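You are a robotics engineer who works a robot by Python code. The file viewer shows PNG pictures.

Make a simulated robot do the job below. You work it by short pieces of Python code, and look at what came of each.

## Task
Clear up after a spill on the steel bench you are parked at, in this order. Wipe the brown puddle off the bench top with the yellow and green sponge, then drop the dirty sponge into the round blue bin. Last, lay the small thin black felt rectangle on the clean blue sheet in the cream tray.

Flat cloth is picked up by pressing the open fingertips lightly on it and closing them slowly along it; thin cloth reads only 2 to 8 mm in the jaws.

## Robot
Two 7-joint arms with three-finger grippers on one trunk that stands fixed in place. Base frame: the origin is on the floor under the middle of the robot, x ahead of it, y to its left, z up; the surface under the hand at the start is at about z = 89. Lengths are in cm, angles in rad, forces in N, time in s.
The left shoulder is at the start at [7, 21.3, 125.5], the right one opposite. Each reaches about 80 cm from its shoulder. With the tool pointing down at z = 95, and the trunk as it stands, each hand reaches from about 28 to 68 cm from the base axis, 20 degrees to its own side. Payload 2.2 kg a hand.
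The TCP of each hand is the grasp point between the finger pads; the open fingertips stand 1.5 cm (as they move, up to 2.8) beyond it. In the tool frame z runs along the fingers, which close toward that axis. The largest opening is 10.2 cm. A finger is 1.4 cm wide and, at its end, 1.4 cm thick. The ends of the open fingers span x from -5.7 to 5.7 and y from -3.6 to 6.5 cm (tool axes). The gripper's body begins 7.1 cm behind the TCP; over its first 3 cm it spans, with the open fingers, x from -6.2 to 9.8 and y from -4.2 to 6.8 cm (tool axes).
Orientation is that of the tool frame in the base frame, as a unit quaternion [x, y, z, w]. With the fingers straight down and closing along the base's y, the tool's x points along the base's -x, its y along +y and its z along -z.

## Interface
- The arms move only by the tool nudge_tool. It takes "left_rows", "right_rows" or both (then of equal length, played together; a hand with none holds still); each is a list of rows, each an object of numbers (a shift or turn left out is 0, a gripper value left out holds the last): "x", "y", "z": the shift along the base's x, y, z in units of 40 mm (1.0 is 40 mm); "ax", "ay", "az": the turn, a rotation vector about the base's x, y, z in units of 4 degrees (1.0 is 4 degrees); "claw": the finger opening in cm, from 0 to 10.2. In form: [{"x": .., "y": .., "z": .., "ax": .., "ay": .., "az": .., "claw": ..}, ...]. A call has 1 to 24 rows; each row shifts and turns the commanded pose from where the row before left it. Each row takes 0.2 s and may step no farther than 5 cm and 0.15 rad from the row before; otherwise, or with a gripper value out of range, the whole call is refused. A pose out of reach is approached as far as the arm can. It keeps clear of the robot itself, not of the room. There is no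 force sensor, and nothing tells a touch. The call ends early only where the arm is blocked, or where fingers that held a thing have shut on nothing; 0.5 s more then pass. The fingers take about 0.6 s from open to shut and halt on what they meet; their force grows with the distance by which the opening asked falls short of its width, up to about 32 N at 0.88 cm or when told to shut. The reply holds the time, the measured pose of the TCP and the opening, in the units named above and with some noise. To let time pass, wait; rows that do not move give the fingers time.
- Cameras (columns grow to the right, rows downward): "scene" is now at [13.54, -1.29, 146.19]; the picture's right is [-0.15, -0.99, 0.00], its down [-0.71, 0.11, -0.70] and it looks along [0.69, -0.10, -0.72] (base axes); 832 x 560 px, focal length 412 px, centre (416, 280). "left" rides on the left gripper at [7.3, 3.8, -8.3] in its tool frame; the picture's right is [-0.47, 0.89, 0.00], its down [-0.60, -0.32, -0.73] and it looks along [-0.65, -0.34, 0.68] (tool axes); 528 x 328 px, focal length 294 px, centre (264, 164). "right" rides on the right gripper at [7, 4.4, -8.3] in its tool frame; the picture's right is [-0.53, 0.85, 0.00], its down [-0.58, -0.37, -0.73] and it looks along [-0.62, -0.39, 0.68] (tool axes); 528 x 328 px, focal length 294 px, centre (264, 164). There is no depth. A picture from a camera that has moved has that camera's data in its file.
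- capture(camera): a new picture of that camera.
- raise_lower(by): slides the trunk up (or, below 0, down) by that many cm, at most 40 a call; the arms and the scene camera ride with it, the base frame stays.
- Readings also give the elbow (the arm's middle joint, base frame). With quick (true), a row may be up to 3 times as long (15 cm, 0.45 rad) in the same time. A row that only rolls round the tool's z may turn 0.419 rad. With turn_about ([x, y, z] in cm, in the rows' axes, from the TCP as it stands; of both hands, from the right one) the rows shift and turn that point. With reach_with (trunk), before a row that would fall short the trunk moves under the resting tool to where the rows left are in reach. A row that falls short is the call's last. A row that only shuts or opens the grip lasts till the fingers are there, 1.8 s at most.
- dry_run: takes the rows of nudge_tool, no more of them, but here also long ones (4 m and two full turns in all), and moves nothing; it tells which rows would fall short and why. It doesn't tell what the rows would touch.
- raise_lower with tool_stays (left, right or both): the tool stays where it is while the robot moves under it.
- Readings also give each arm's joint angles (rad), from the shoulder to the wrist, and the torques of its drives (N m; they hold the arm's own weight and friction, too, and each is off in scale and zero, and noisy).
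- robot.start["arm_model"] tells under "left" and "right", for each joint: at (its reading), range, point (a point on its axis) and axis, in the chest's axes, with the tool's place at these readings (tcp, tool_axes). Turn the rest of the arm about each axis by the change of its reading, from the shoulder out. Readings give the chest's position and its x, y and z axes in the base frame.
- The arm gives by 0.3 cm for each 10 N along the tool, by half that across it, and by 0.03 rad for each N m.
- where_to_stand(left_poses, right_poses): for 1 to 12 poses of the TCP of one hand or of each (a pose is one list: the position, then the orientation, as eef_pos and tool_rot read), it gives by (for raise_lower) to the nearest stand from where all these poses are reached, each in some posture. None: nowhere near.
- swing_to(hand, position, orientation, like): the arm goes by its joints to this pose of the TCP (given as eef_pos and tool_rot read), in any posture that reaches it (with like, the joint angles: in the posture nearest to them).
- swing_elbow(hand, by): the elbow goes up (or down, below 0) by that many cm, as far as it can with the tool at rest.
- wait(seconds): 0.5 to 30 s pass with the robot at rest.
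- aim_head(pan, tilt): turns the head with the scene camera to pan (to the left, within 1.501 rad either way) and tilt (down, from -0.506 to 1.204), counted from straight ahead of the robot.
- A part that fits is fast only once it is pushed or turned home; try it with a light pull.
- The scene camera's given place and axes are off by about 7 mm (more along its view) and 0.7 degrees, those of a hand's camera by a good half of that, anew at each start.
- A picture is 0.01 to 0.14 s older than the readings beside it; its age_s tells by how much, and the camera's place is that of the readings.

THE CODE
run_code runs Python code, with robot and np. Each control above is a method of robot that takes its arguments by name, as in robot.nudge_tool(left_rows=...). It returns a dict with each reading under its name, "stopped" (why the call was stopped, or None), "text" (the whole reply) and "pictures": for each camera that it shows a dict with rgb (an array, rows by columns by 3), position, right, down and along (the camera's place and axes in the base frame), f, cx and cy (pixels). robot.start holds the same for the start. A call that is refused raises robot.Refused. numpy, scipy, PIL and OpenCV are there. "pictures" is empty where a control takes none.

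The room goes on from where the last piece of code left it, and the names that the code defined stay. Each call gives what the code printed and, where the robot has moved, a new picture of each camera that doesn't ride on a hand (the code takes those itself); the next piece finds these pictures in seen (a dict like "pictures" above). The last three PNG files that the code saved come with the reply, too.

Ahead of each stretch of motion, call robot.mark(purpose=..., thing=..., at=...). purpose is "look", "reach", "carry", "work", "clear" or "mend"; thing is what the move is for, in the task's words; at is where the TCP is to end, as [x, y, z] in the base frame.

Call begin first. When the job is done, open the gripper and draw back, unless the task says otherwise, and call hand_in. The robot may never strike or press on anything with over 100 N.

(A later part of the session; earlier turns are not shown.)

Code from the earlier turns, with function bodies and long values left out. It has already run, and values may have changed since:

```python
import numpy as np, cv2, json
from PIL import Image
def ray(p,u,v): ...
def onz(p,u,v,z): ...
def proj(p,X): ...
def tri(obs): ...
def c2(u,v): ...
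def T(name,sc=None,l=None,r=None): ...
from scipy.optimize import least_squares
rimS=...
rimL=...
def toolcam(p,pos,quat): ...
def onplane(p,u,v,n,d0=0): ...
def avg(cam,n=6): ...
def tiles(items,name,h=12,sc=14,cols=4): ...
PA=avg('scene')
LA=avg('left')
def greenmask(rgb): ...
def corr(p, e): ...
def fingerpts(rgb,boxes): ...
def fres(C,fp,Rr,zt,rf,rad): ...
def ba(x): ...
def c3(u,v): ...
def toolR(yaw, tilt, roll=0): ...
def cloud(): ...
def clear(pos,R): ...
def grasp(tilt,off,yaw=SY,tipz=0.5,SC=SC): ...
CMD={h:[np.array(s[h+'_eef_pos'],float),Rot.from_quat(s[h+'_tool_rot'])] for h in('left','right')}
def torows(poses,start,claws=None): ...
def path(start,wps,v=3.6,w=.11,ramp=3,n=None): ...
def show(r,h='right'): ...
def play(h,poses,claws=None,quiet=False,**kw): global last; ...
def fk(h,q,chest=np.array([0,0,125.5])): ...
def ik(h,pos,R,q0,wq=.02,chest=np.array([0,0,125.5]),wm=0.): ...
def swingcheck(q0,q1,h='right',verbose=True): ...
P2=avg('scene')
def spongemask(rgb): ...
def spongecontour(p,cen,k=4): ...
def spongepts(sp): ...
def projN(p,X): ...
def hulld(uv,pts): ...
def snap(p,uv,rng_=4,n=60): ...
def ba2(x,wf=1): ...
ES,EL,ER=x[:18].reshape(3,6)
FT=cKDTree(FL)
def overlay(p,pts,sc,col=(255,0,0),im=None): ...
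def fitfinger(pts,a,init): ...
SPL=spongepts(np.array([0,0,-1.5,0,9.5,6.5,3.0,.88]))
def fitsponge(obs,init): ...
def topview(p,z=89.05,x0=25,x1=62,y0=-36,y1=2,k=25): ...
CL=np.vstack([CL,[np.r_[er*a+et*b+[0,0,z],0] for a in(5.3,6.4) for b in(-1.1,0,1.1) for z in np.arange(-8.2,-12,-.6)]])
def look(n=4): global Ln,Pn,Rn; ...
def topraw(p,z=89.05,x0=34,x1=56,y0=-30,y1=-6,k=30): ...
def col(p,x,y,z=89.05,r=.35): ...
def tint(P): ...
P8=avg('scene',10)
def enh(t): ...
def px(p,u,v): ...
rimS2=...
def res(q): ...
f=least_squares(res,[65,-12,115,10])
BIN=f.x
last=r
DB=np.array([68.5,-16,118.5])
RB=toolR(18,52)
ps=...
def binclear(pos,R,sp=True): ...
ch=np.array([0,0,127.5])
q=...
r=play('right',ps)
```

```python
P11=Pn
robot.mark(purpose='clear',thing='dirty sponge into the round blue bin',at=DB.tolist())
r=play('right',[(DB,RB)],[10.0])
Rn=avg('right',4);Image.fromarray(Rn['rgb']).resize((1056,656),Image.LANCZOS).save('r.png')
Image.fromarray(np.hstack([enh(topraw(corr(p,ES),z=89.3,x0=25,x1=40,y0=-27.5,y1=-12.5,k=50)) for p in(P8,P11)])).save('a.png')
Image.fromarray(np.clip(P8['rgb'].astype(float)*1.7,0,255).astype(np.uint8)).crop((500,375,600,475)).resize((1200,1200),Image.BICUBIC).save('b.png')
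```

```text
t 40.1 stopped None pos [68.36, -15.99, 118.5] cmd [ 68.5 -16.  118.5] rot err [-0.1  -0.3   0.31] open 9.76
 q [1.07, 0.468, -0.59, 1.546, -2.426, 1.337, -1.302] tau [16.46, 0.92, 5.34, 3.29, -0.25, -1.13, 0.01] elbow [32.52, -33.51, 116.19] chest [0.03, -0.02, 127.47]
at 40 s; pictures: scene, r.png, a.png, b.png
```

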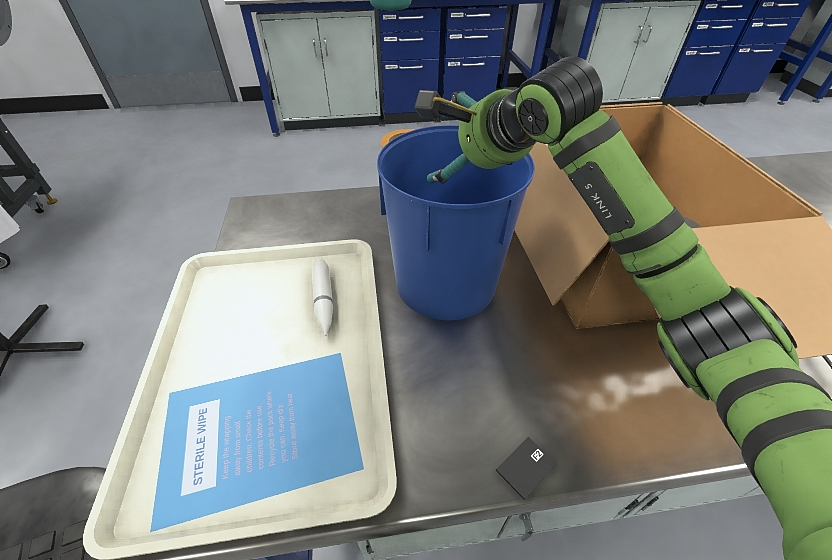

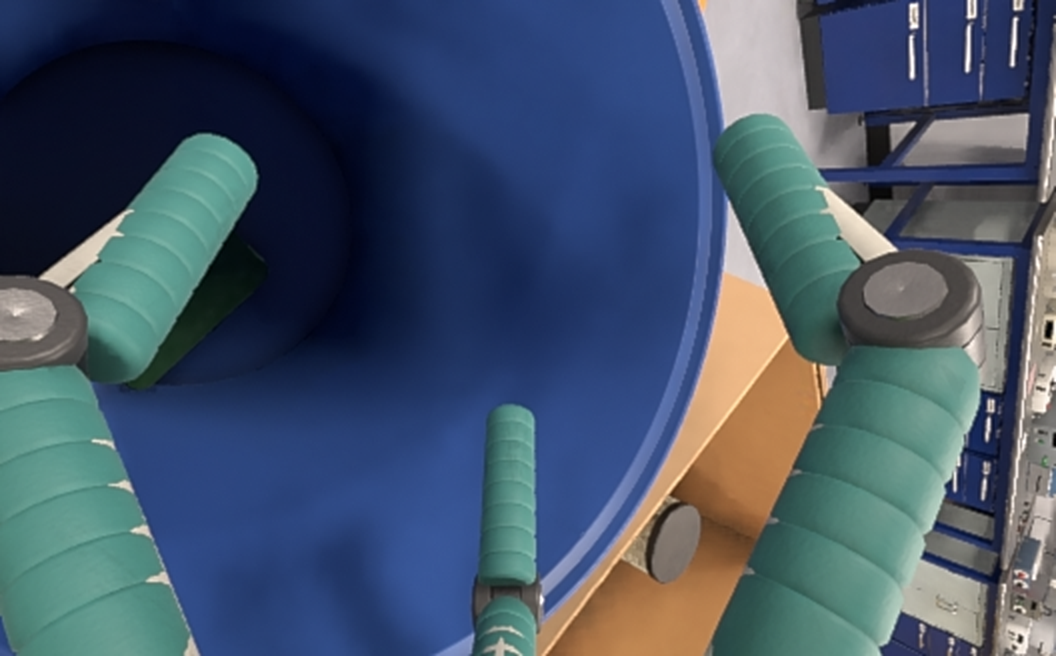

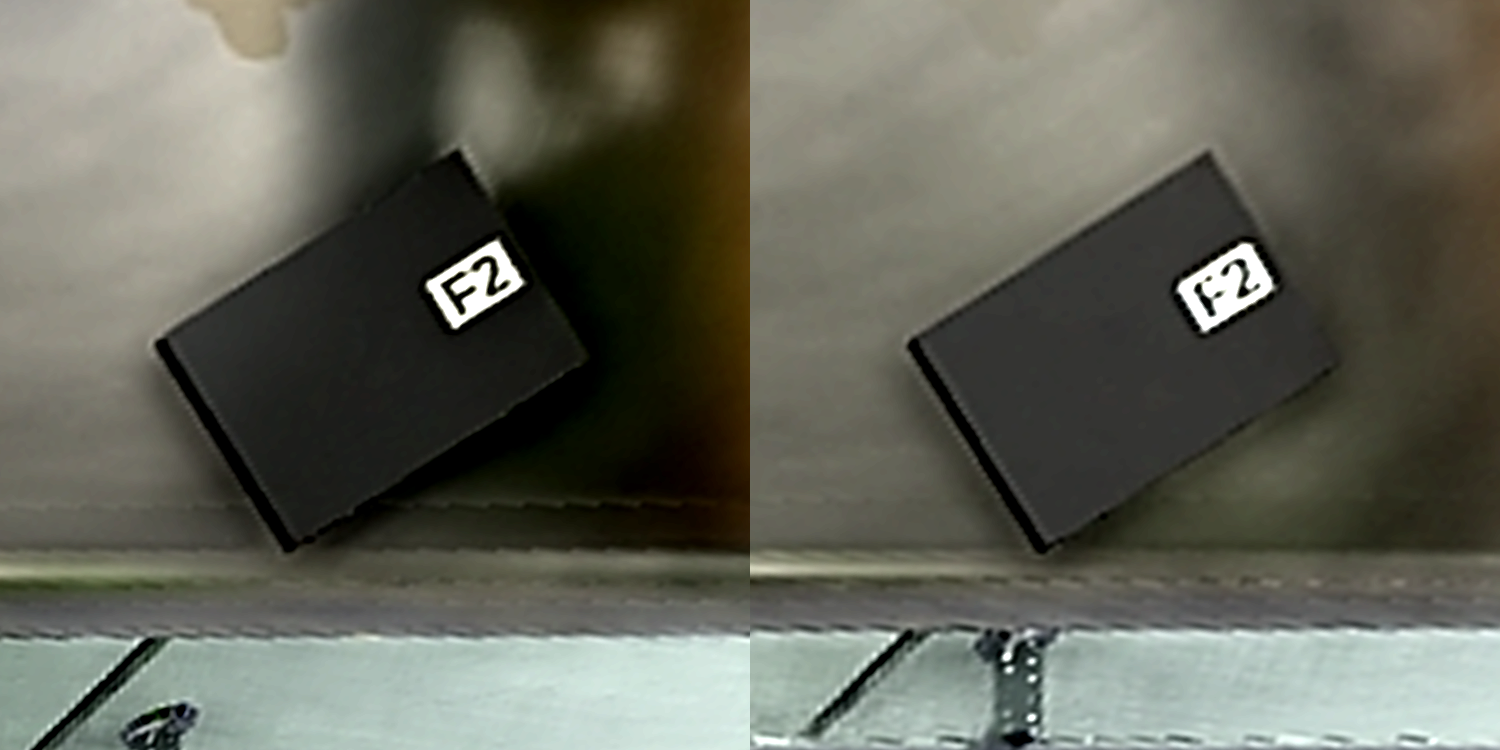

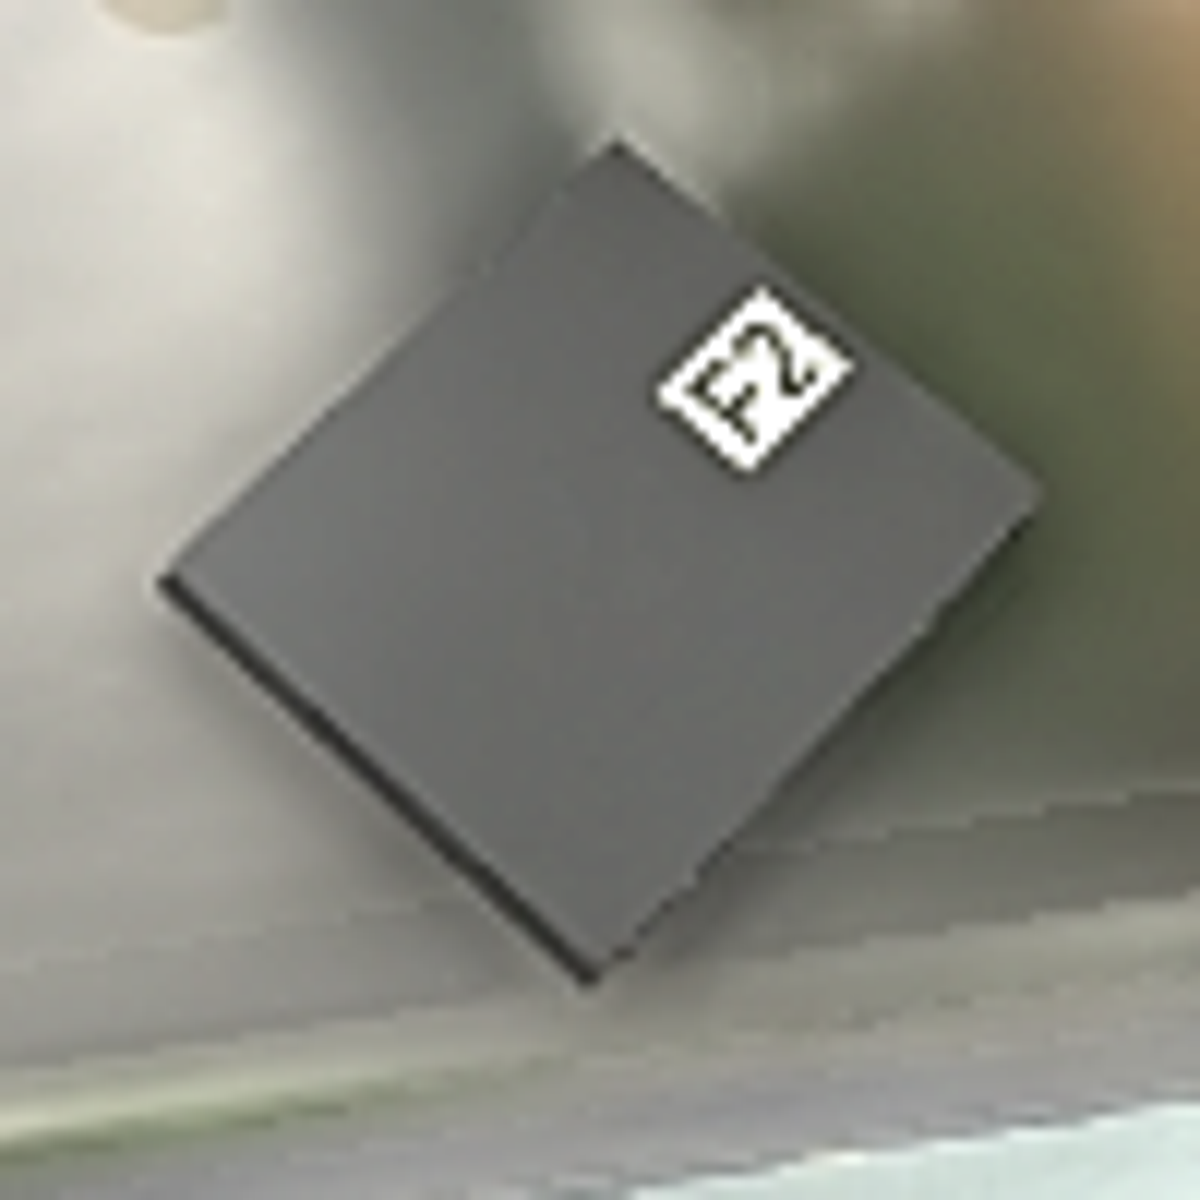

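```python
def tipz(op): R_=op/2+.7;return 2.8-(5-np.sqrt(25-(R_-2.44)**2))
FC=np.array([33.03,-20.0]);dF=np.array([np.cos(np.radians(122)),np.sin(np.radians(122))])
FG=FC+.4*dF
ch=np.array([0,0,127.5])
for yawF in (2,122):
    RF=toolR(yawF,0)
    ps=path(CMD['right'],[([62,-16.5,123],toolR(18,52)),([49,-17.5,121],toolR(14+yawF*.15,40)),([37,-19,107],toolR(5+yawF*.7,12)),([*FG,97],RF)],v=3.6,w=.12,ramp=3)
    q=np.array(last['right_joint angles']);print(yawF,len(ps))
    for p_,R_ in ps+[(np.r_[FG,91.6],RF),(np.array([38,-3,100]),toolR(yawF+20,0)),(np.array([43,14,92]),toolR(yawF+40,0))]:
        q,e=ik('right',p_,R_,q,wq=.3,wm=.03,chest=ch);el=fk('right',q,ch)[2][3];print(p_,round(binclear(p_,R_,False),1),round(clear(p_,R_)[0],1),q,round(e,2),el,round(FT.query(el)[0],1))
    long=[([62,-16.5,123],toolR(18,52)),([49,-17.5,121],toolR(14+yawF*.15,40)),([37,-19,107],toolR(5+yawF*.7,12)),([*FG,97],RF),([*FG,91.6],RF),([34,-18,99],RF),([38,-3,100],toolR(yawF+10,0)),([42,10,95],toolR(yawF+20,0)),([43,13,92],toolR(yawF+20,0)),([43.5,17,92],toolR(yawF+20,0))]
    print(robot.dry_run(right_rows=torows(long,CMD['right']))['text'])
```

```text
2 17
[ 67.64 -16.07 119.44] 3.3 19.6 [ 1.08  0.48 -0.59  1.58 -2.42  1.37 -1.28] 0.0 [ 32.38 -33.75 116.57] 13.2
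[ 65.86 -16.2  121.18] 3.6 19.6 [ 1.09  0.5  -0.57  1.66 -2.4   1.44 -1.24] 0.0 [ 32.19 -34.48 117.  ] 13.4
[ 63.05 -16.42 122.85] 3.9 19.6 [ 1.08  0.54 -0.55  1.78 -2.37  1.52 -1.19] 0.0 [ 31.68 -35.59 117.24] 13.6
[ 59.95 -16.65 122.93] 3.9 19.0 [ 1.07  0.58 -0.53  1.9  -2.34  1.62 -1.12] 0.0 [ 31.04 -36.58 117.14] 13.5
[ 56.46 -16.9  122.57] 4.4 18.1 [ 1.06  0.61 -0.52  2.02 -2.29  1.73 -1.03] 0.0 [ 30.45 -37.46 117.1 ] 13.7
[ 52.94 -17.16 121.97] 6.7 17.7 [ 1.04  0.64 -0.5   2.13 -2.23  1.84 -0.95] 0.0 [ 29.86 -38.23 117.02] 13.8
[ 49.76 -17.43 121.22] 8.8 17.6 [ 1.03  0.66 -0.49  2.23 -2.17  1.93 -0.86] 0.0 [ 29.39 -38.8  116.94] 13.9
[ 47.1  -17.7  120.12] 8.7 17.2 [ 1.03  0.68 -0.5   2.28 -2.1   2.01 -0.77] 0.0 [ 29.17 -39.18 117.11] 14.2
[ 44.62 -17.98 118.11] 8.7 16.4 [ 1.04  0.75 -0.56  2.33 -1.99  2.01 -0.65] 0.0 [ 28.26 -40.67 117.91] 15.3
[ 42.32 -18.27 115.44] 9.6 15.3 [ 1.01  0.79 -0.61  2.38 -1.94  2.01 -0.57] 0.0 [ 27.25 -41.6  117.65] 15.6
[ 40.2  -18.55 112.4 ] 11.4 14.2 [ 0.95  0.82 -0.65  2.41 -1.92  2.01 -0.5 ] 0.0 [ 26.16 -42.18 116.72] 15.5
[ 38.3  -18.81 109.28] 13.2 13.4 [ 0.88  0.84 -0.69  2.43 -1.92  2.   -0.46] 0.0 [ 25.02 -42.57 115.58] 15.4
[ 36.64 -19.05 106.35] 14.9 12.9 [ 0.82  0.86 -0.73  2.43 -1.93  1.99 -0.43] 0.0 [ 23.91 -42.88 114.56] 15.5
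[ 35.18 -19.27 103.39] 16.3 12.8 [ 0.74  0.88 -0.76  2.43 -1.96  1.95 -0.42] 0.0 [ 22.53 -43.32 113.61] 16.0
[ 33.89 -19.47 100.26] 17.4 12.9 [ 0.67  0.9  -0.81  2.41 -2.    1.9  -0.42] 0.0 [ 21.22 -43.61 112.69] 16.6
[ 33.15 -19.6   98.1 ] 18.0 12.6 [ 0.62  0.9  -0.84  2.38 -2.03  1.87 -0.42] 0.0 [ 20.43 -43.7  112.11] 17.0
[ 32.82 -19.66  97.  ] 18.3 12.4 [ 0.6   0.91 -0.86  2.36 -2.05  1.85 -0.43] 0.0 [ 20.09 -43.72 111.84] 17.2
[ 32.82 -19.66  91.6 ] 18.3 12.5 [ 0.51  0.9  -0.94  2.27 -2.2   1.72 -0.49] 0.0 [ 18.52 -43.59 110.48] 18.1
[ 38  -3 100] 15.9 28.0 [ 0.93  0.31 -1.09  1.99 -2.08  2.01 -0.54] 0.0 [ 31.39 -28.09 110.84] 12.4
[43 14 92] 22.1 46.3 [ 1.02 -0.23 -1.31  1.11 -2.22  1.64 -1.06] 0.01 [ 31.85 -11.69 113.1 ] 27.9
every row is in reach
122 23
[ 67.62 -16.07 119.46] 3.3 19.6 [ 1.08  0.48 -0.59  1.58 -2.42  1.37 -1.28] 0.0 [ 32.38 -33.76 116.57] 13.2
[ 65.8  -16.21 121.23] 3.6 19.6 [ 1.09  0.5  -0.57  1.66 -2.4   1.44 -1.24] 0.0 [ 32.19 -34.5  117.01] 13.5
[ 62.91 -16.43 122.89] 3.9 19.5 [ 1.08  0.54 -0.55  1.79 -2.37  1.53 -1.18] 0.0 [ 31.64 -35.65 117.22] 13.6
[ 59.64 -16.68 122.9 ] 3.9 18.9 [ 1.06  0.59 -0.52  1.9  -2.28  1.6  -1.17] 0.0 [ 30.73 -37.04 117.11] 13.6
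[ 55.81 -16.95 122.47] 4.4 18.1 [ 1.03  0.65 -0.48  2.01 -2.17  1.68 -1.16] 0.0 [ 29.59 -38.57 117.  ] 13.9
[ 52.11 -17.23 121.83] 6.4 17.6 [ 1.    0.71 -0.44  2.11 -2.06  1.73 -1.15] 0.0 [ 28.41 -39.95 116.88] 14.4
[ 49.28 -17.47 121.1 ] 8.4 17.4 [ 0.98  0.75 -0.41  2.17 -1.96  1.77 -1.16] 0.0 [ 27.48 -40.96 116.85] 14.8
[ 47.41 -17.67 120.29] 9.4 17.2 [ 0.96  0.78 -0.39  2.2  -1.87  1.79 -1.23] 0.0 [ 26.74 -41.7  116.86] 15.3
[ 45.76 -17.85 119.27] 9.9 16.8 [ 0.94  0.81 -0.38  2.21 -1.8   1.8  -1.32] 0.0 [ 26.02 -42.34 116.79] 15.6
[ 44.3  -18.02 118.05] 10.7 16.4 [ 0.91  0.83 -0.38  2.23 -1.74  1.81 -1.4 ] 0.0 [ 25.35 -42.86 116.64] 15.9
[ 42.99 -18.18 116.68] 11.7 16.0 [ 0.89  0.85 -0.39  2.24 -1.7   1.82 -1.49] 0.0 [ 24.74 -43.26 116.44] 16.2
[ 41.81 -18.33 115.17] 12.9 15.7 [ 0.86  0.87 -0.41  2.25 -1.67  1.83 -1.59] 0.0 [ 24.21 -43.55 116.2 ] 16.4
[ 40.73 -18.47 113.57] 13.5 15.4 [ 0.84  0.88 -0.43  2.25 -1.65  1.84 -1.68] 0.0 [ 23.77 -43.75 115.92] 16.5
[ 39.72 -18.61 111.9 ] 14.1 15.0 [ 0.82  0.88 -0.47  2.25 -1.64  1.85 -1.77] 0.0 [ 23.43 -43.85 115.63] 16.5
[ 38.76 -18.74 110.19] 14.3 14.7 [ 0.8   0.89 -0.51  2.25 -1.65  1.87 -1.87] 0.0 [ 23.18 -43.86 115.31] 16.5
[ 37.82 -18.88 108.47] 14.6 14.6 [ 0.79  0.89 -0.55  2.25 -1.66  1.88 -1.95] 0.0 [ 23.01 -43.79 114.97] 16.4
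[ 36.87 -19.02 106.77] 15.2 14.7 [ 0.77  0.89 -0.6   2.26 -1.68  1.9  -2.04] 0.0 [ 22.86 -43.7  114.61] 16.3
[ 35.95 -19.15 105.01] 16.1 14.7 [ 0.74  0.9  -0.65  2.29 -1.73  1.89 -2.13] 0.0 [ 22.31 -43.88 114.26] 16.5
[ 35.08 -19.29 103.13] 16.6 14.0 [ 0.72  0.91 -0.7   2.32 -1.79  1.88 -2.23] 0.0 [ 21.78 -44.   113.88] 16.7
[ 34.27 -19.41 101.15] 17.1 13.6 [ 0.69  0.92 -0.76  2.34 -1.86  1.86 -2.32] 0.0 [ 21.27 -44.08 113.47] 16.9
[ 33.52 -19.54  99.1 ] 17.7 13.5 [ 0.66  0.92 -0.83  2.35 -1.94  1.85 -2.42] 0.0 [ 20.79 -44.09 113.02] 17.1
[ 33.04 -19.62  97.71] 18.1 13.6 [ 0.65  0.92 -0.87  2.36 -2.    1.83 -2.48] 0.0 [ 20.5  -44.07 112.71] 17.2
[ 32.82 -19.66  97.  ] 18.3 13.7 [ 0.64  0.92 -0.9   2.36 -2.03  1.83 -2.51] 0.0 [ 20.37 -44.05 112.57] 17.3
[ 32.82 -19.66  91.6 ] 18.3 13.8 [ 0.55  0.92 -0.98  2.27 -2.18  1.7  -2.57] 0.0 [ 18.9  -43.87 111.13] 18.0
[ 38  -3 100] 17.4 28.0 [ 0.94  0.32 -1.11  1.99 -2.06  1.99 -2.63] 0.0 [ 31.6  -28.31 111.25] 12.4
[43 14 92] 22.1 43.8 [ 1.39 -0.23 -1.85  1.13 -1.64  1.28 -3.  ] 0.28 [ 35.12 -11.76 121.53] 31.0
every row is in reach
at 40 s; pictures: scene
```

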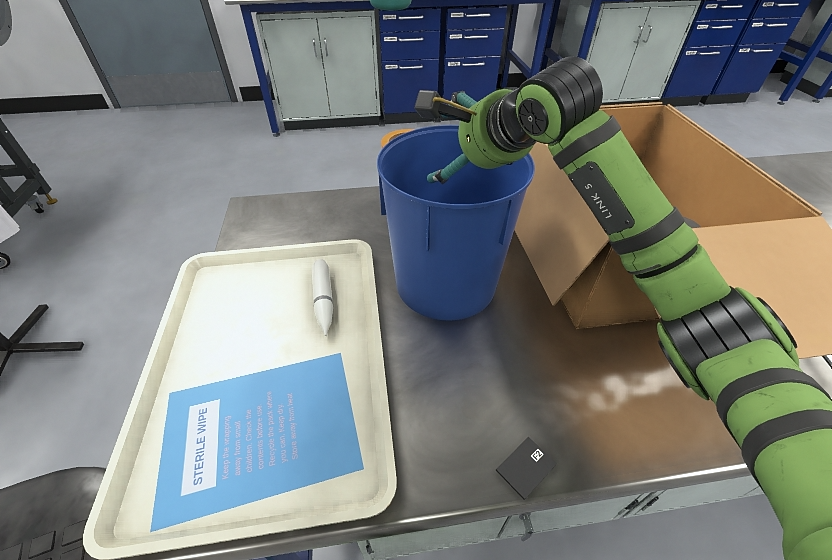

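```python
RF=toolR(2,0)
ps=path(CMD['right'],[([62,-16.5,123],toolR(18,53)),([49,-17.5,120.5],toolR(16,46)),([38,-19,106],toolR(8,17)),([*FG,95.5],RF)],v=3.6,w=.12,ramp=3)
print(min(binclear(p_,R_,False) for p_,R_ in ps));cl=[None]*3+[7.3]+[None]*(len(ps)-4)
d=robot.dry_run(right_rows=torows(ps,CMD['right'],cl))['text'];print(len(ps),d)
if d.startswith('every'):
    robot.mark(purpose='reach',thing='small thin black felt rectangle',at=[float(FG[0]),float(FG[1]),91.5])
    r=play('right',ps,cl);r12=r
    R12=avg('right',8);P12=avg('scene',6)
    FP=np.array([[36.98,-21.65,89.37],[32.8,-24.26,89.39],[29.08,-18.38,89.34],[33.24,-15.71,89.37]])
    Image.fromarray(overlay(corr(R12,ER),FP,3)).save('r.png')
```

```text
3.3160801754100713
17 every row is in reach
t 44.1 stopped None pos [32.79, -19.82, 95.68] cmd [ 32.82 -19.66  95.5 ] rot err [ 0.17 -0.32  0.27] open 7.04
 q [0.738, 0.983, -1.066, 2.346, -2.039, 1.7, -0.394] tau [8.1, 4.44, 5.31, 2.77, -0.01, -0.11, -0.03] elbow [21.05, -45.09, 114.53] chest [0.03, -0.03, 127.49]
at 44 s; pictures: scene, r.png
```

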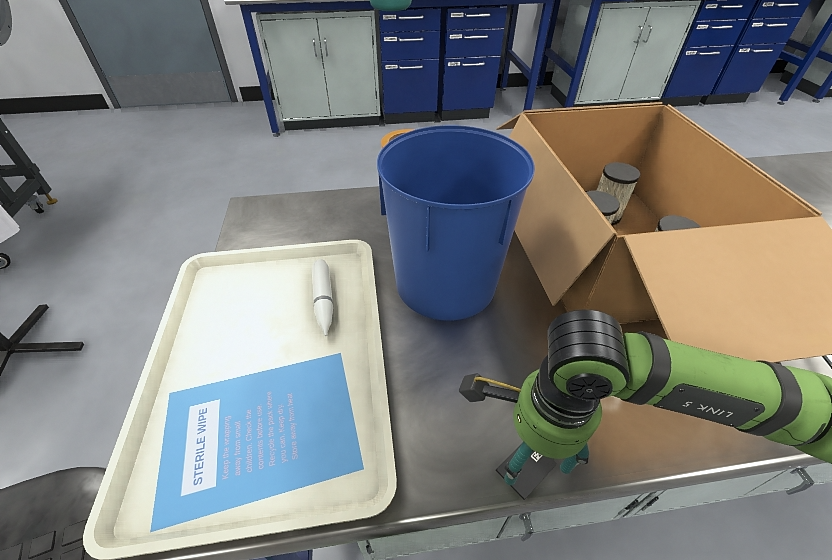

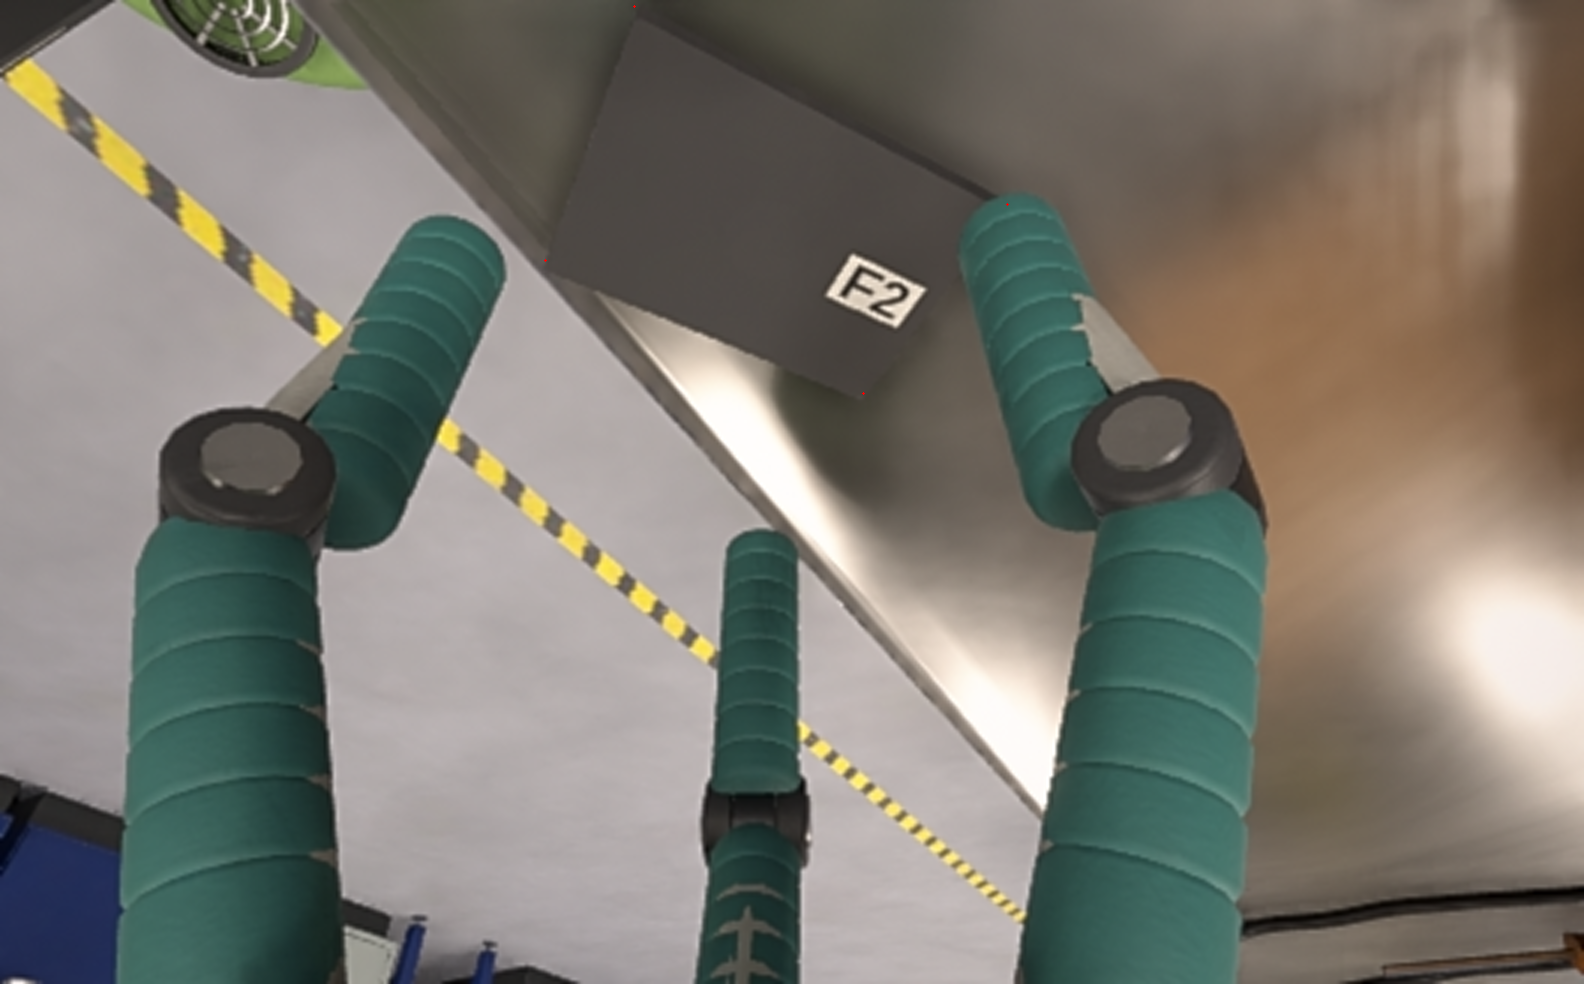

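```python
C=corr(R12,ER)
t=np.clip((R12['rgb'].astype(float)-40)*3.5,0,255).astype(np.uint8)
Image.fromarray(t).crop((170,0,350,145)).resize((1440,1160),Image.BICUBIC).save('r.png')
S8=corr(P8,ES)
for a,b in [((763,287),(927,288)),((853,367),(897,329)),((748,476),(825,294)),((657,394),(853,253)),((172,570),(637,14)),((597,975),(548,270)),((1043,490),(862,399))]:
    print(tri([(S8,500+a[0]/12,375+a[1]/12),(C,b[0]/3,b[1]/3)]),onz(C,b[0]/3,b[1]/3,89.4))
print(toolcam(R12,np.array(r12['right_eef_pos']),r12['right_tool_rot'])['position'],toolcam(R12,CMD['right'][0],RF.as_quat())['position'])
```

```text
(array([ 35.09, -22.31,  89.67]), [array([ 0.1, -0.1]), array([-0.1, -0.2])]) [ 35.04 -22.51  89.4 ]
(array([ 34.18, -22.88,  89.64]), [array([ 0.2, -0.2]), array([-0.4, -0.5])]) [ 34.13 -23.09  89.4 ]
(array([ 33.31, -21.51,  89.52]), [array([ 0.4, -0.2]), array([-0.6, -0.8])]) [ 33.28 -21.64  89.4 ]
(array([ 34.2 , -20.93,  89.6 ]), [array([ 0.4, -0.2]), array([-0.6, -0.9])]) [ 34.16 -21.11  89.4 ]
(array([ 33.22, -15.78,  89.39]), [array([ 0.3, -0. ]), array([-0.3, -0.7])]) [ 33.21 -15.81  89.4 ]
(array([ 29.04, -18.43,  89.41]), [array([ 0.9, -0.3]), array([-1. , -1.6])]) [ 29.02 -18.55  89.4 ]
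(array([ 32.75, -24.19,  89.58]), [array([ 0.3, -0.2]), array([-0.4, -0.4])]) [ 32.69 -24.38  89.4 ]
[ 7.1   4.46 -8.22] [ 6.94  4.35 -8.44]
at 44 s; pictures: r.png
```

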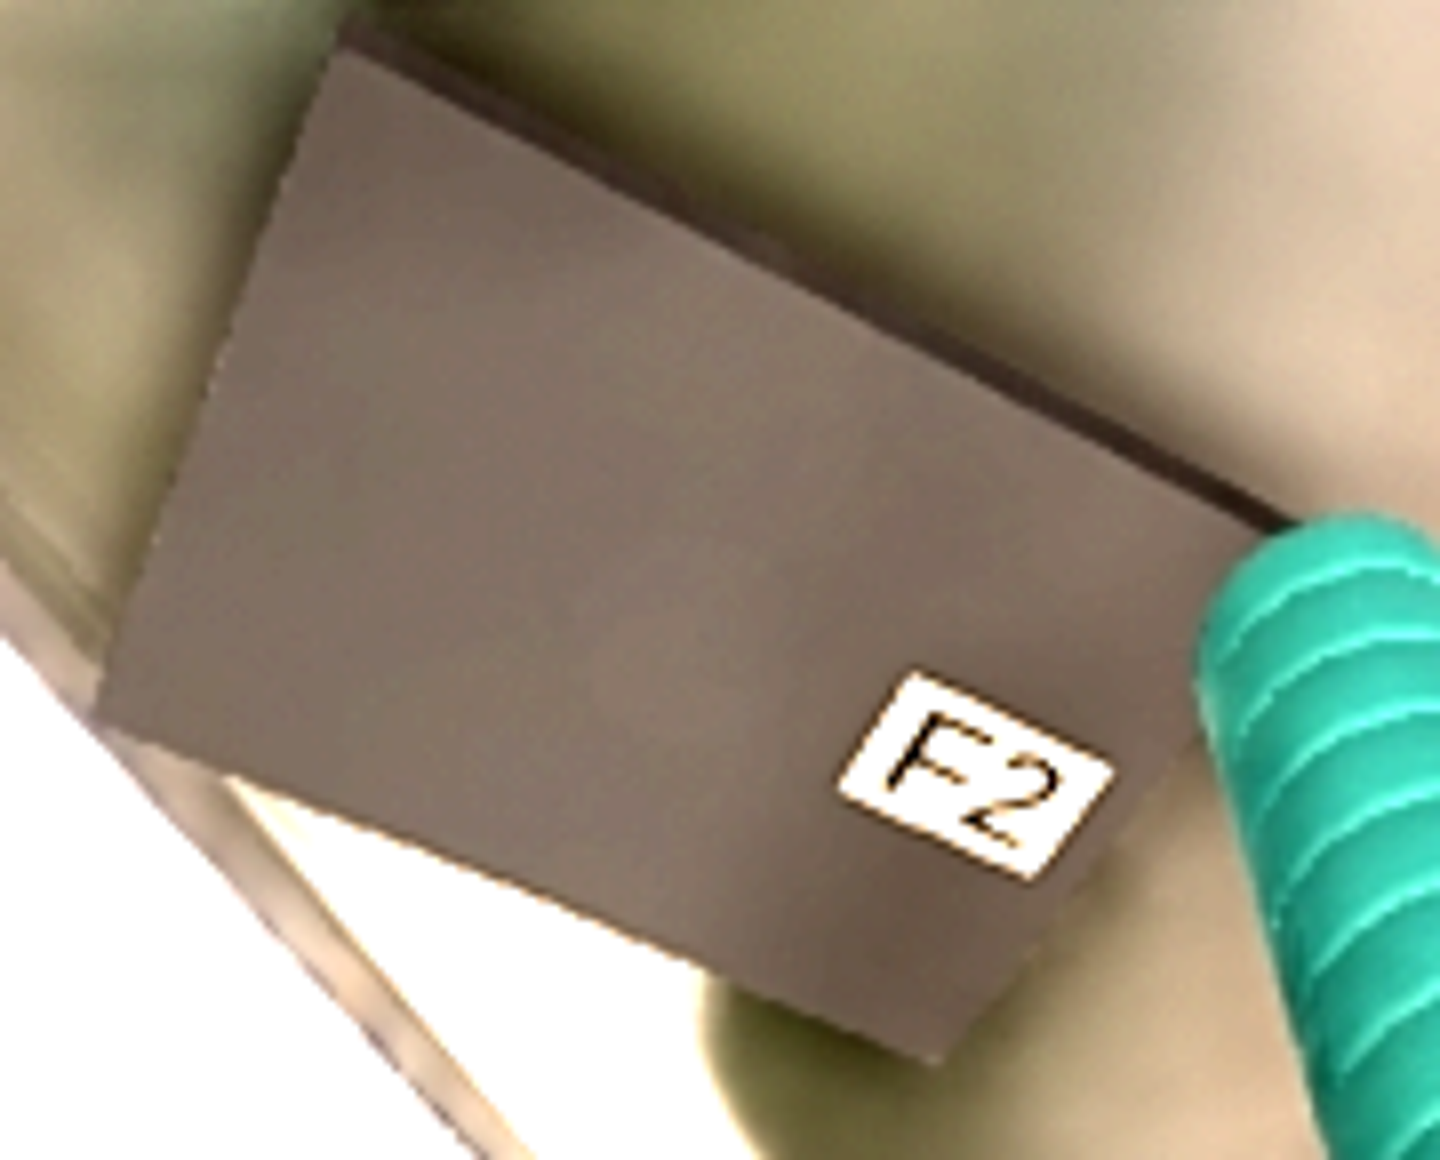

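```python
FG=np.array([32.76,-19.6]);ZF=91.45
ps=[(np.r_[FG,z],RF) for z in(94.6,93.4,92.4,91.8,91.55,ZF)]
r=play('right',ps);r13=r
R13=avg('right',8)
FP=np.array([[36.9,-21.68,89.45],[32.72,-24.3,89.45],[29.03,-18.48,89.45],[33.21,-15.8,89.45]])
Image.fromarray(np.clip(overlay(corr(R13,ER),FP,3)*1.5,0,255).astype(np.uint8)).save('r.png');print(R13['position']-R12['position'])
```

```text
t 45.6 stopped None pos [32.65, -19.84, 91.49] cmd [ 32.76 -19.6   91.45] rot err [ 0.09 -0.24  0.27] open 7.04
 q [0.665, 0.967, -1.124, 2.278, -2.15, 1.616, -0.431] tau [7.67, 3.79, 4.73, 2.72, -0.09, -0.14, -0.02] elbow [19.83, -44.73, 112.92] chest [0.04, -0.02, 127.49]
[-0.03  0.07 -4.01]
at 46 s; pictures: scene, r.png
```

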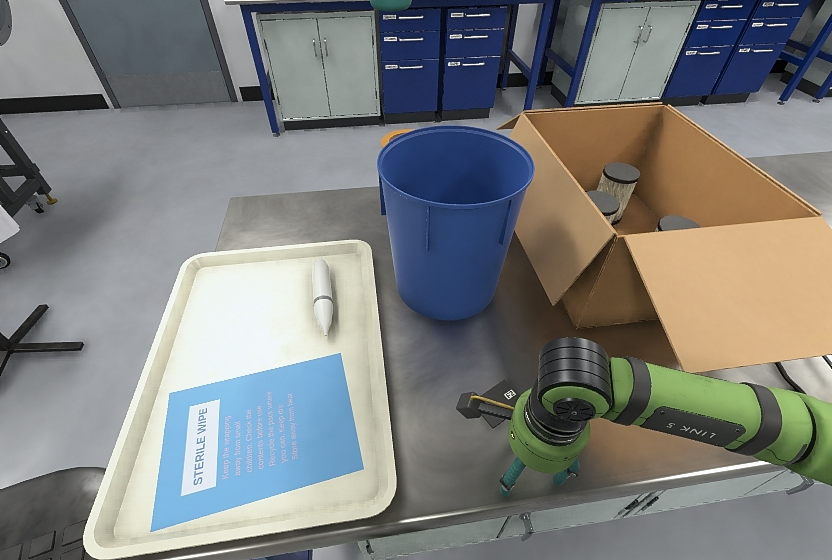

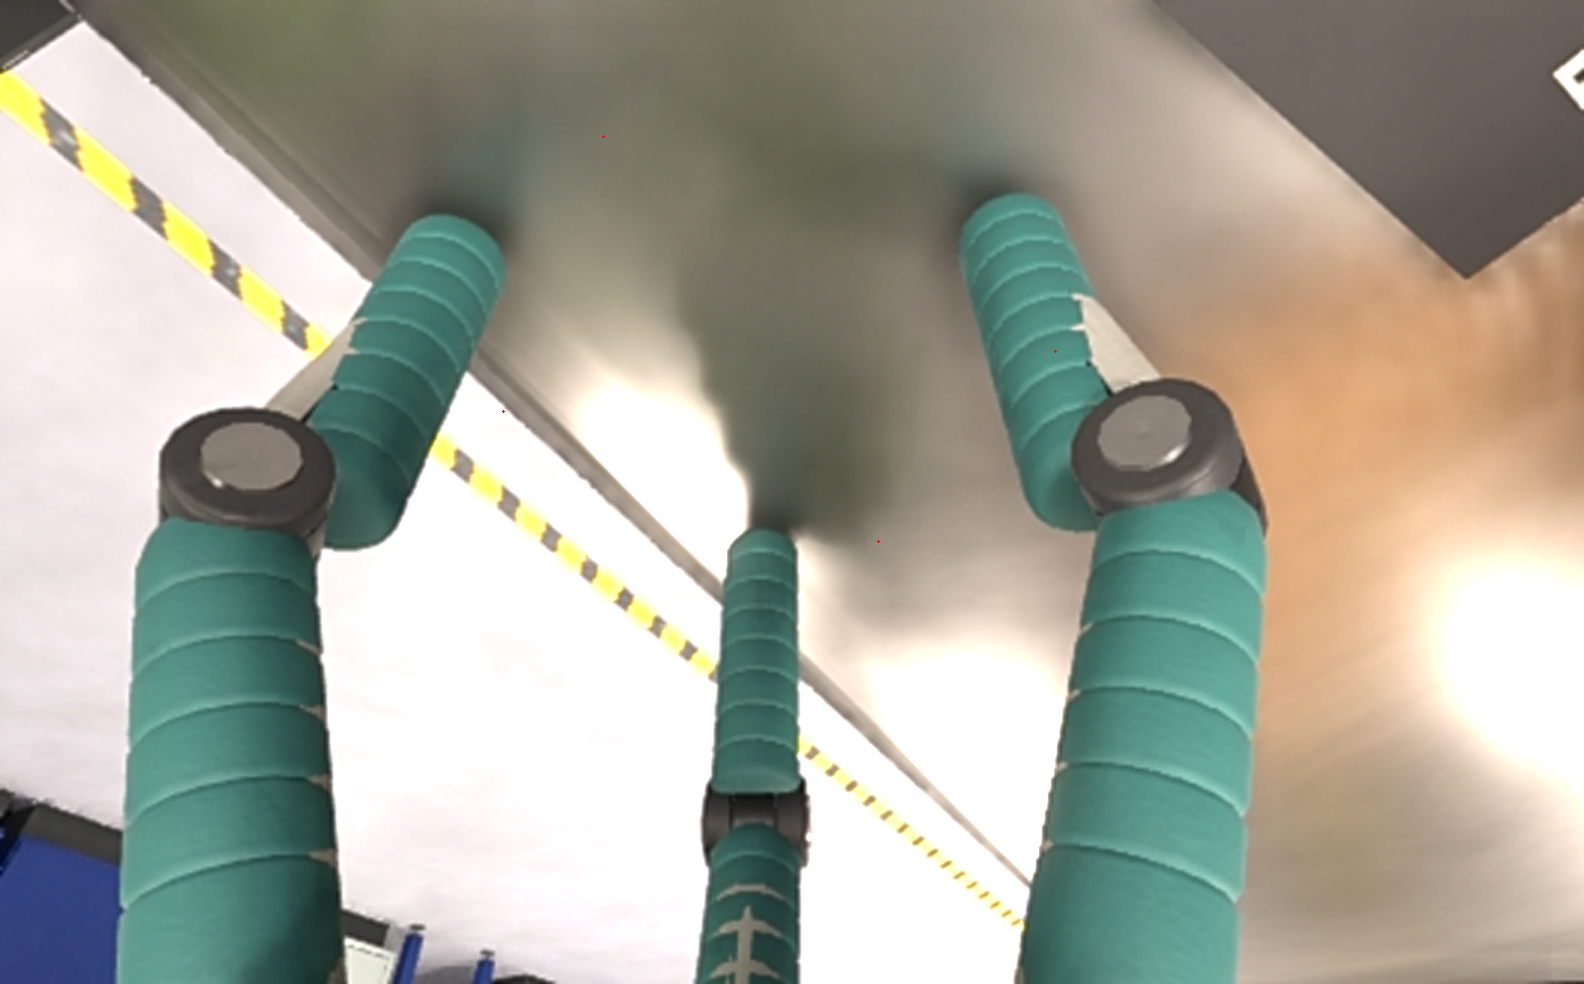

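```python
P13=avg('scene',8);L13=avg('left',6);R13b=avg('right',4)
Image.fromarray(np.hstack([enh(topraw(p,z=89.45,x0=34,x1=50,y0=-25,y1=-9,k=32)) for p in(corr(P13,ES),corr(R13b,ER),corr(L13,EL))])).save('a.png')
Image.fromarray(np.clip(P13['rgb'].astype(float)*1.7,0,255).astype(np.uint8)).crop((450,360,550,450)).resize((1200,1080),Image.BICUBIC).save('b.png')
C=corr(R13b,ER);print([onz(C,u/3,v/3,89.45) for u,v in[(1467,279),(1150,0),(1583,197),(1553,73)]])
```

```text
[array([ 42.15, -23.29,  89.45]), array([ 39.27, -17.58,  89.45]), array([ 43.44, -22.64,  89.45]), array([ 43.05, -20.66,  89.45])]
at 46 s; pictures: a.png, b.png
```

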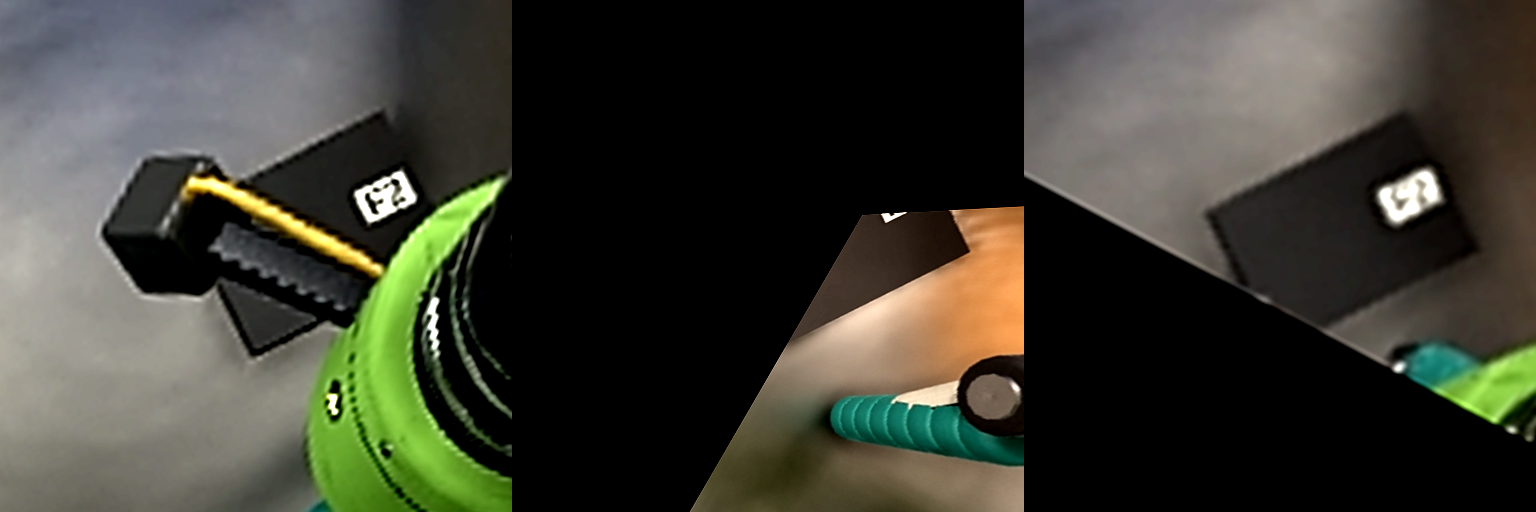

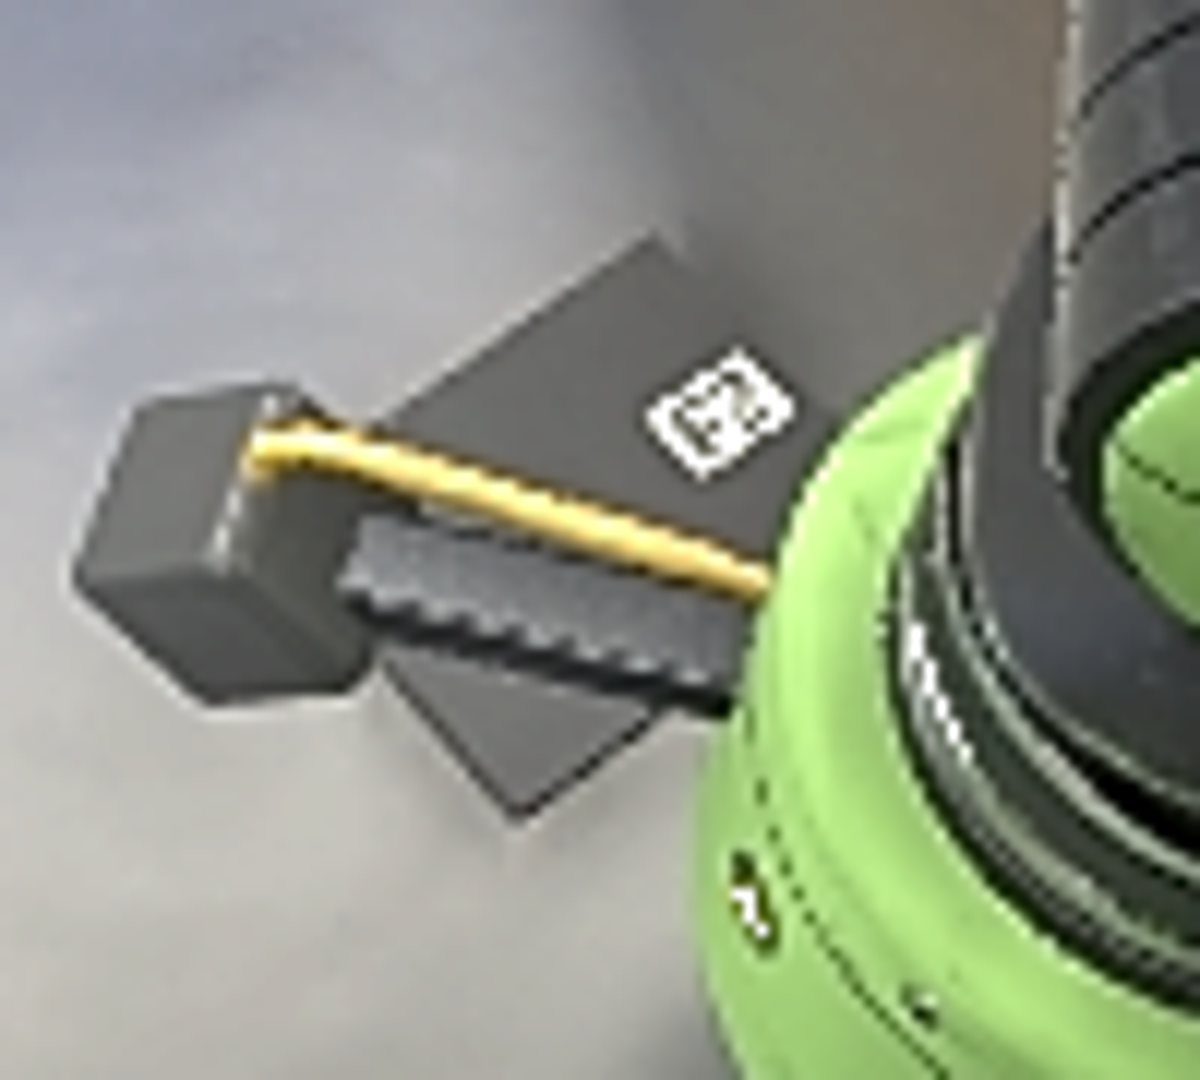

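```python
FC=np.array([42.78,-19.04]);aF=116.8;dF=np.array([np.cos(np.radians(aF)),np.sin(np.radians(aF))]);FG=FC+.4*dF+[.05,.08];RF=toolR(aF-120,0)
ps=path(CMD['right'],[([33.2,-19.55,93.6],toolR(2,0)),([38,-19.1,94.5],toolR(-.5,0)),([*FG,93.3],RF)],v=2.0,ramp=2)
print(np.array([p_ for p_,_ in ps]));cl=[None]*2+[7.8]+[None]*(len(ps)-3)
d=robot.dry_run(right_rows=torows(ps,CMD['right'],cl))['text'];print(d)
def feltpts(c,a,z):
    u=np.array([np.cos(np.radians(a)),np.sin(np.radians(a))]);v=np.array([-u[1],u[0]]);t=np.linspace(-1,1,15)
    return np.array([np.r_[c+u*3.5*i+v*2.48*j,z] for i,j in[(k,e) for k in t for e in(-1,1)]+[(e,k) for k in t for e in(-1,1)]])
if d.startswith('every'):
    robot.mark(purpose='mend',thing='small thin black felt rectangle, which has shifted',at=[float(FG[0]),float(FG[1]),91.45])
    r=play('right',ps,cl);r14=r
    R14=avg('right',6)
    Image.fromarray(np.clip(overlay(corr(R14,ER),feltpts(FC,aF,89.45),3)*1.3,0,255).astype(np.uint8)).save('r.png')
```

```text
[[ 32.87 -19.59  92.65]
 [ 33.6  -19.51  93.85]
 [ 35.57 -19.33  94.32]
 [ 37.86 -19.11  94.5 ]
 [ 39.79 -18.92  94.31]
 [ 41.7  -18.71  93.72]
 [ 42.65 -18.6   93.3 ]]
every row is in reach
t 47.6 stopped None pos [42.69, -18.64, 93.28] cmd [ 42.65 -18.6   93.3 ] rot err [ 0.08 -0.08  0.28] open 7.59
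 q [0.841, 0.773, -1.077, 1.925, -2.061, 1.681, -0.527] tau [11.49, 2.52, 5.87, 2.52, -0.1, -0.16, 0.01] elbow [25.13, -40.57, 113.07] chest [0.02, -0.02, 127.49]
at 48 s; pictures: scene, r.png
```

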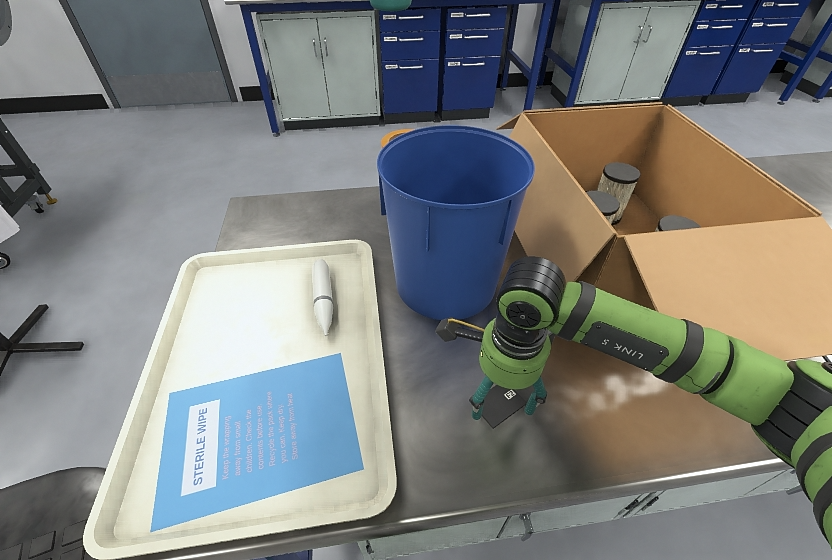

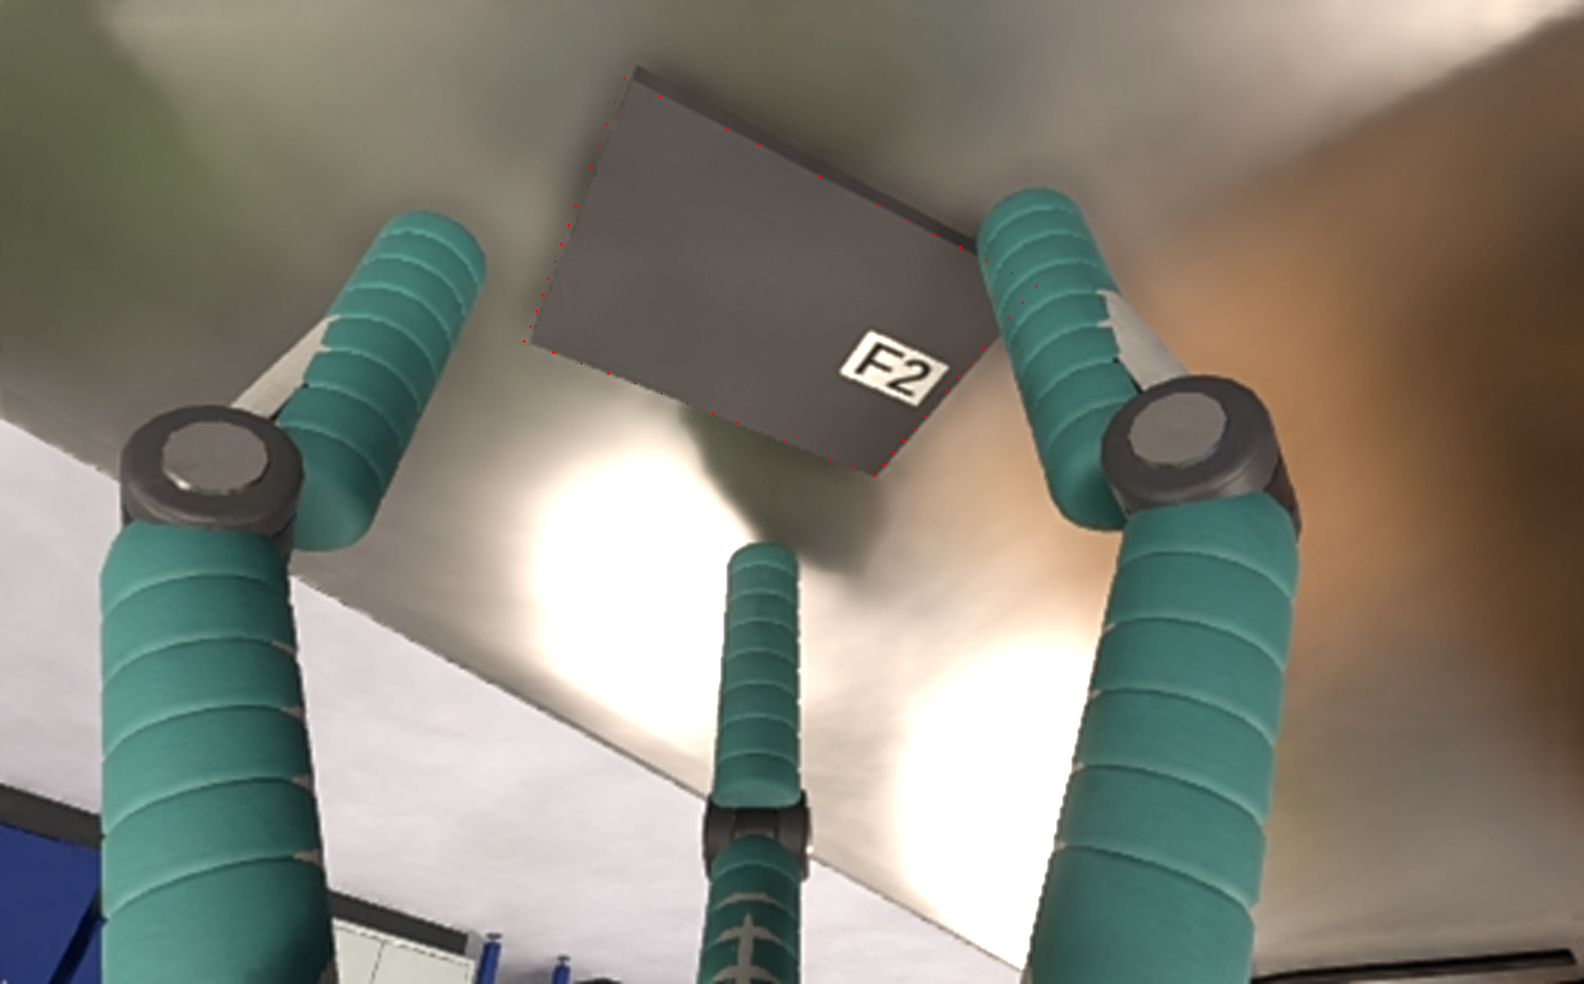

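```python
FG=FC+.36*dF
robot.mark(purpose='reach',thing='small thin black felt rectangle',at=[float(FG[0]),float(FG[1]),91.3])
r=play('right',[(np.r_[FG,z],RF) for z in(92.6,91.9,91.5,91.3)]);r15=r
R15=avg('right',6);print(R15['position']-R14['position'])
Image.fromarray(np.clip(overlay(corr(R15,ER),feltpts(FC,aF,89.45),3)*1.3,0,255).astype(np.uint8)).save('r.png')
```

```text
t 48.6 stopped None pos [42.63, -18.86, 91.33] cmd [ 42.62 -18.72  91.3 ] rot err [ 0.24 -0.25  0.28] open 7.59
 q [0.812, 0.771, -1.096, 1.895, -2.096, 1.634, -0.545] tau [10.86, 2.88, 5.96, 2.73, -0.08, -0.15, 0.01] elbow [24.81, -40.37, 112.18] chest [0.04, -0.02, 127.49]
[-0.13 -0.06 -1.91]
at 49 s; pictures: scene, r.png
```

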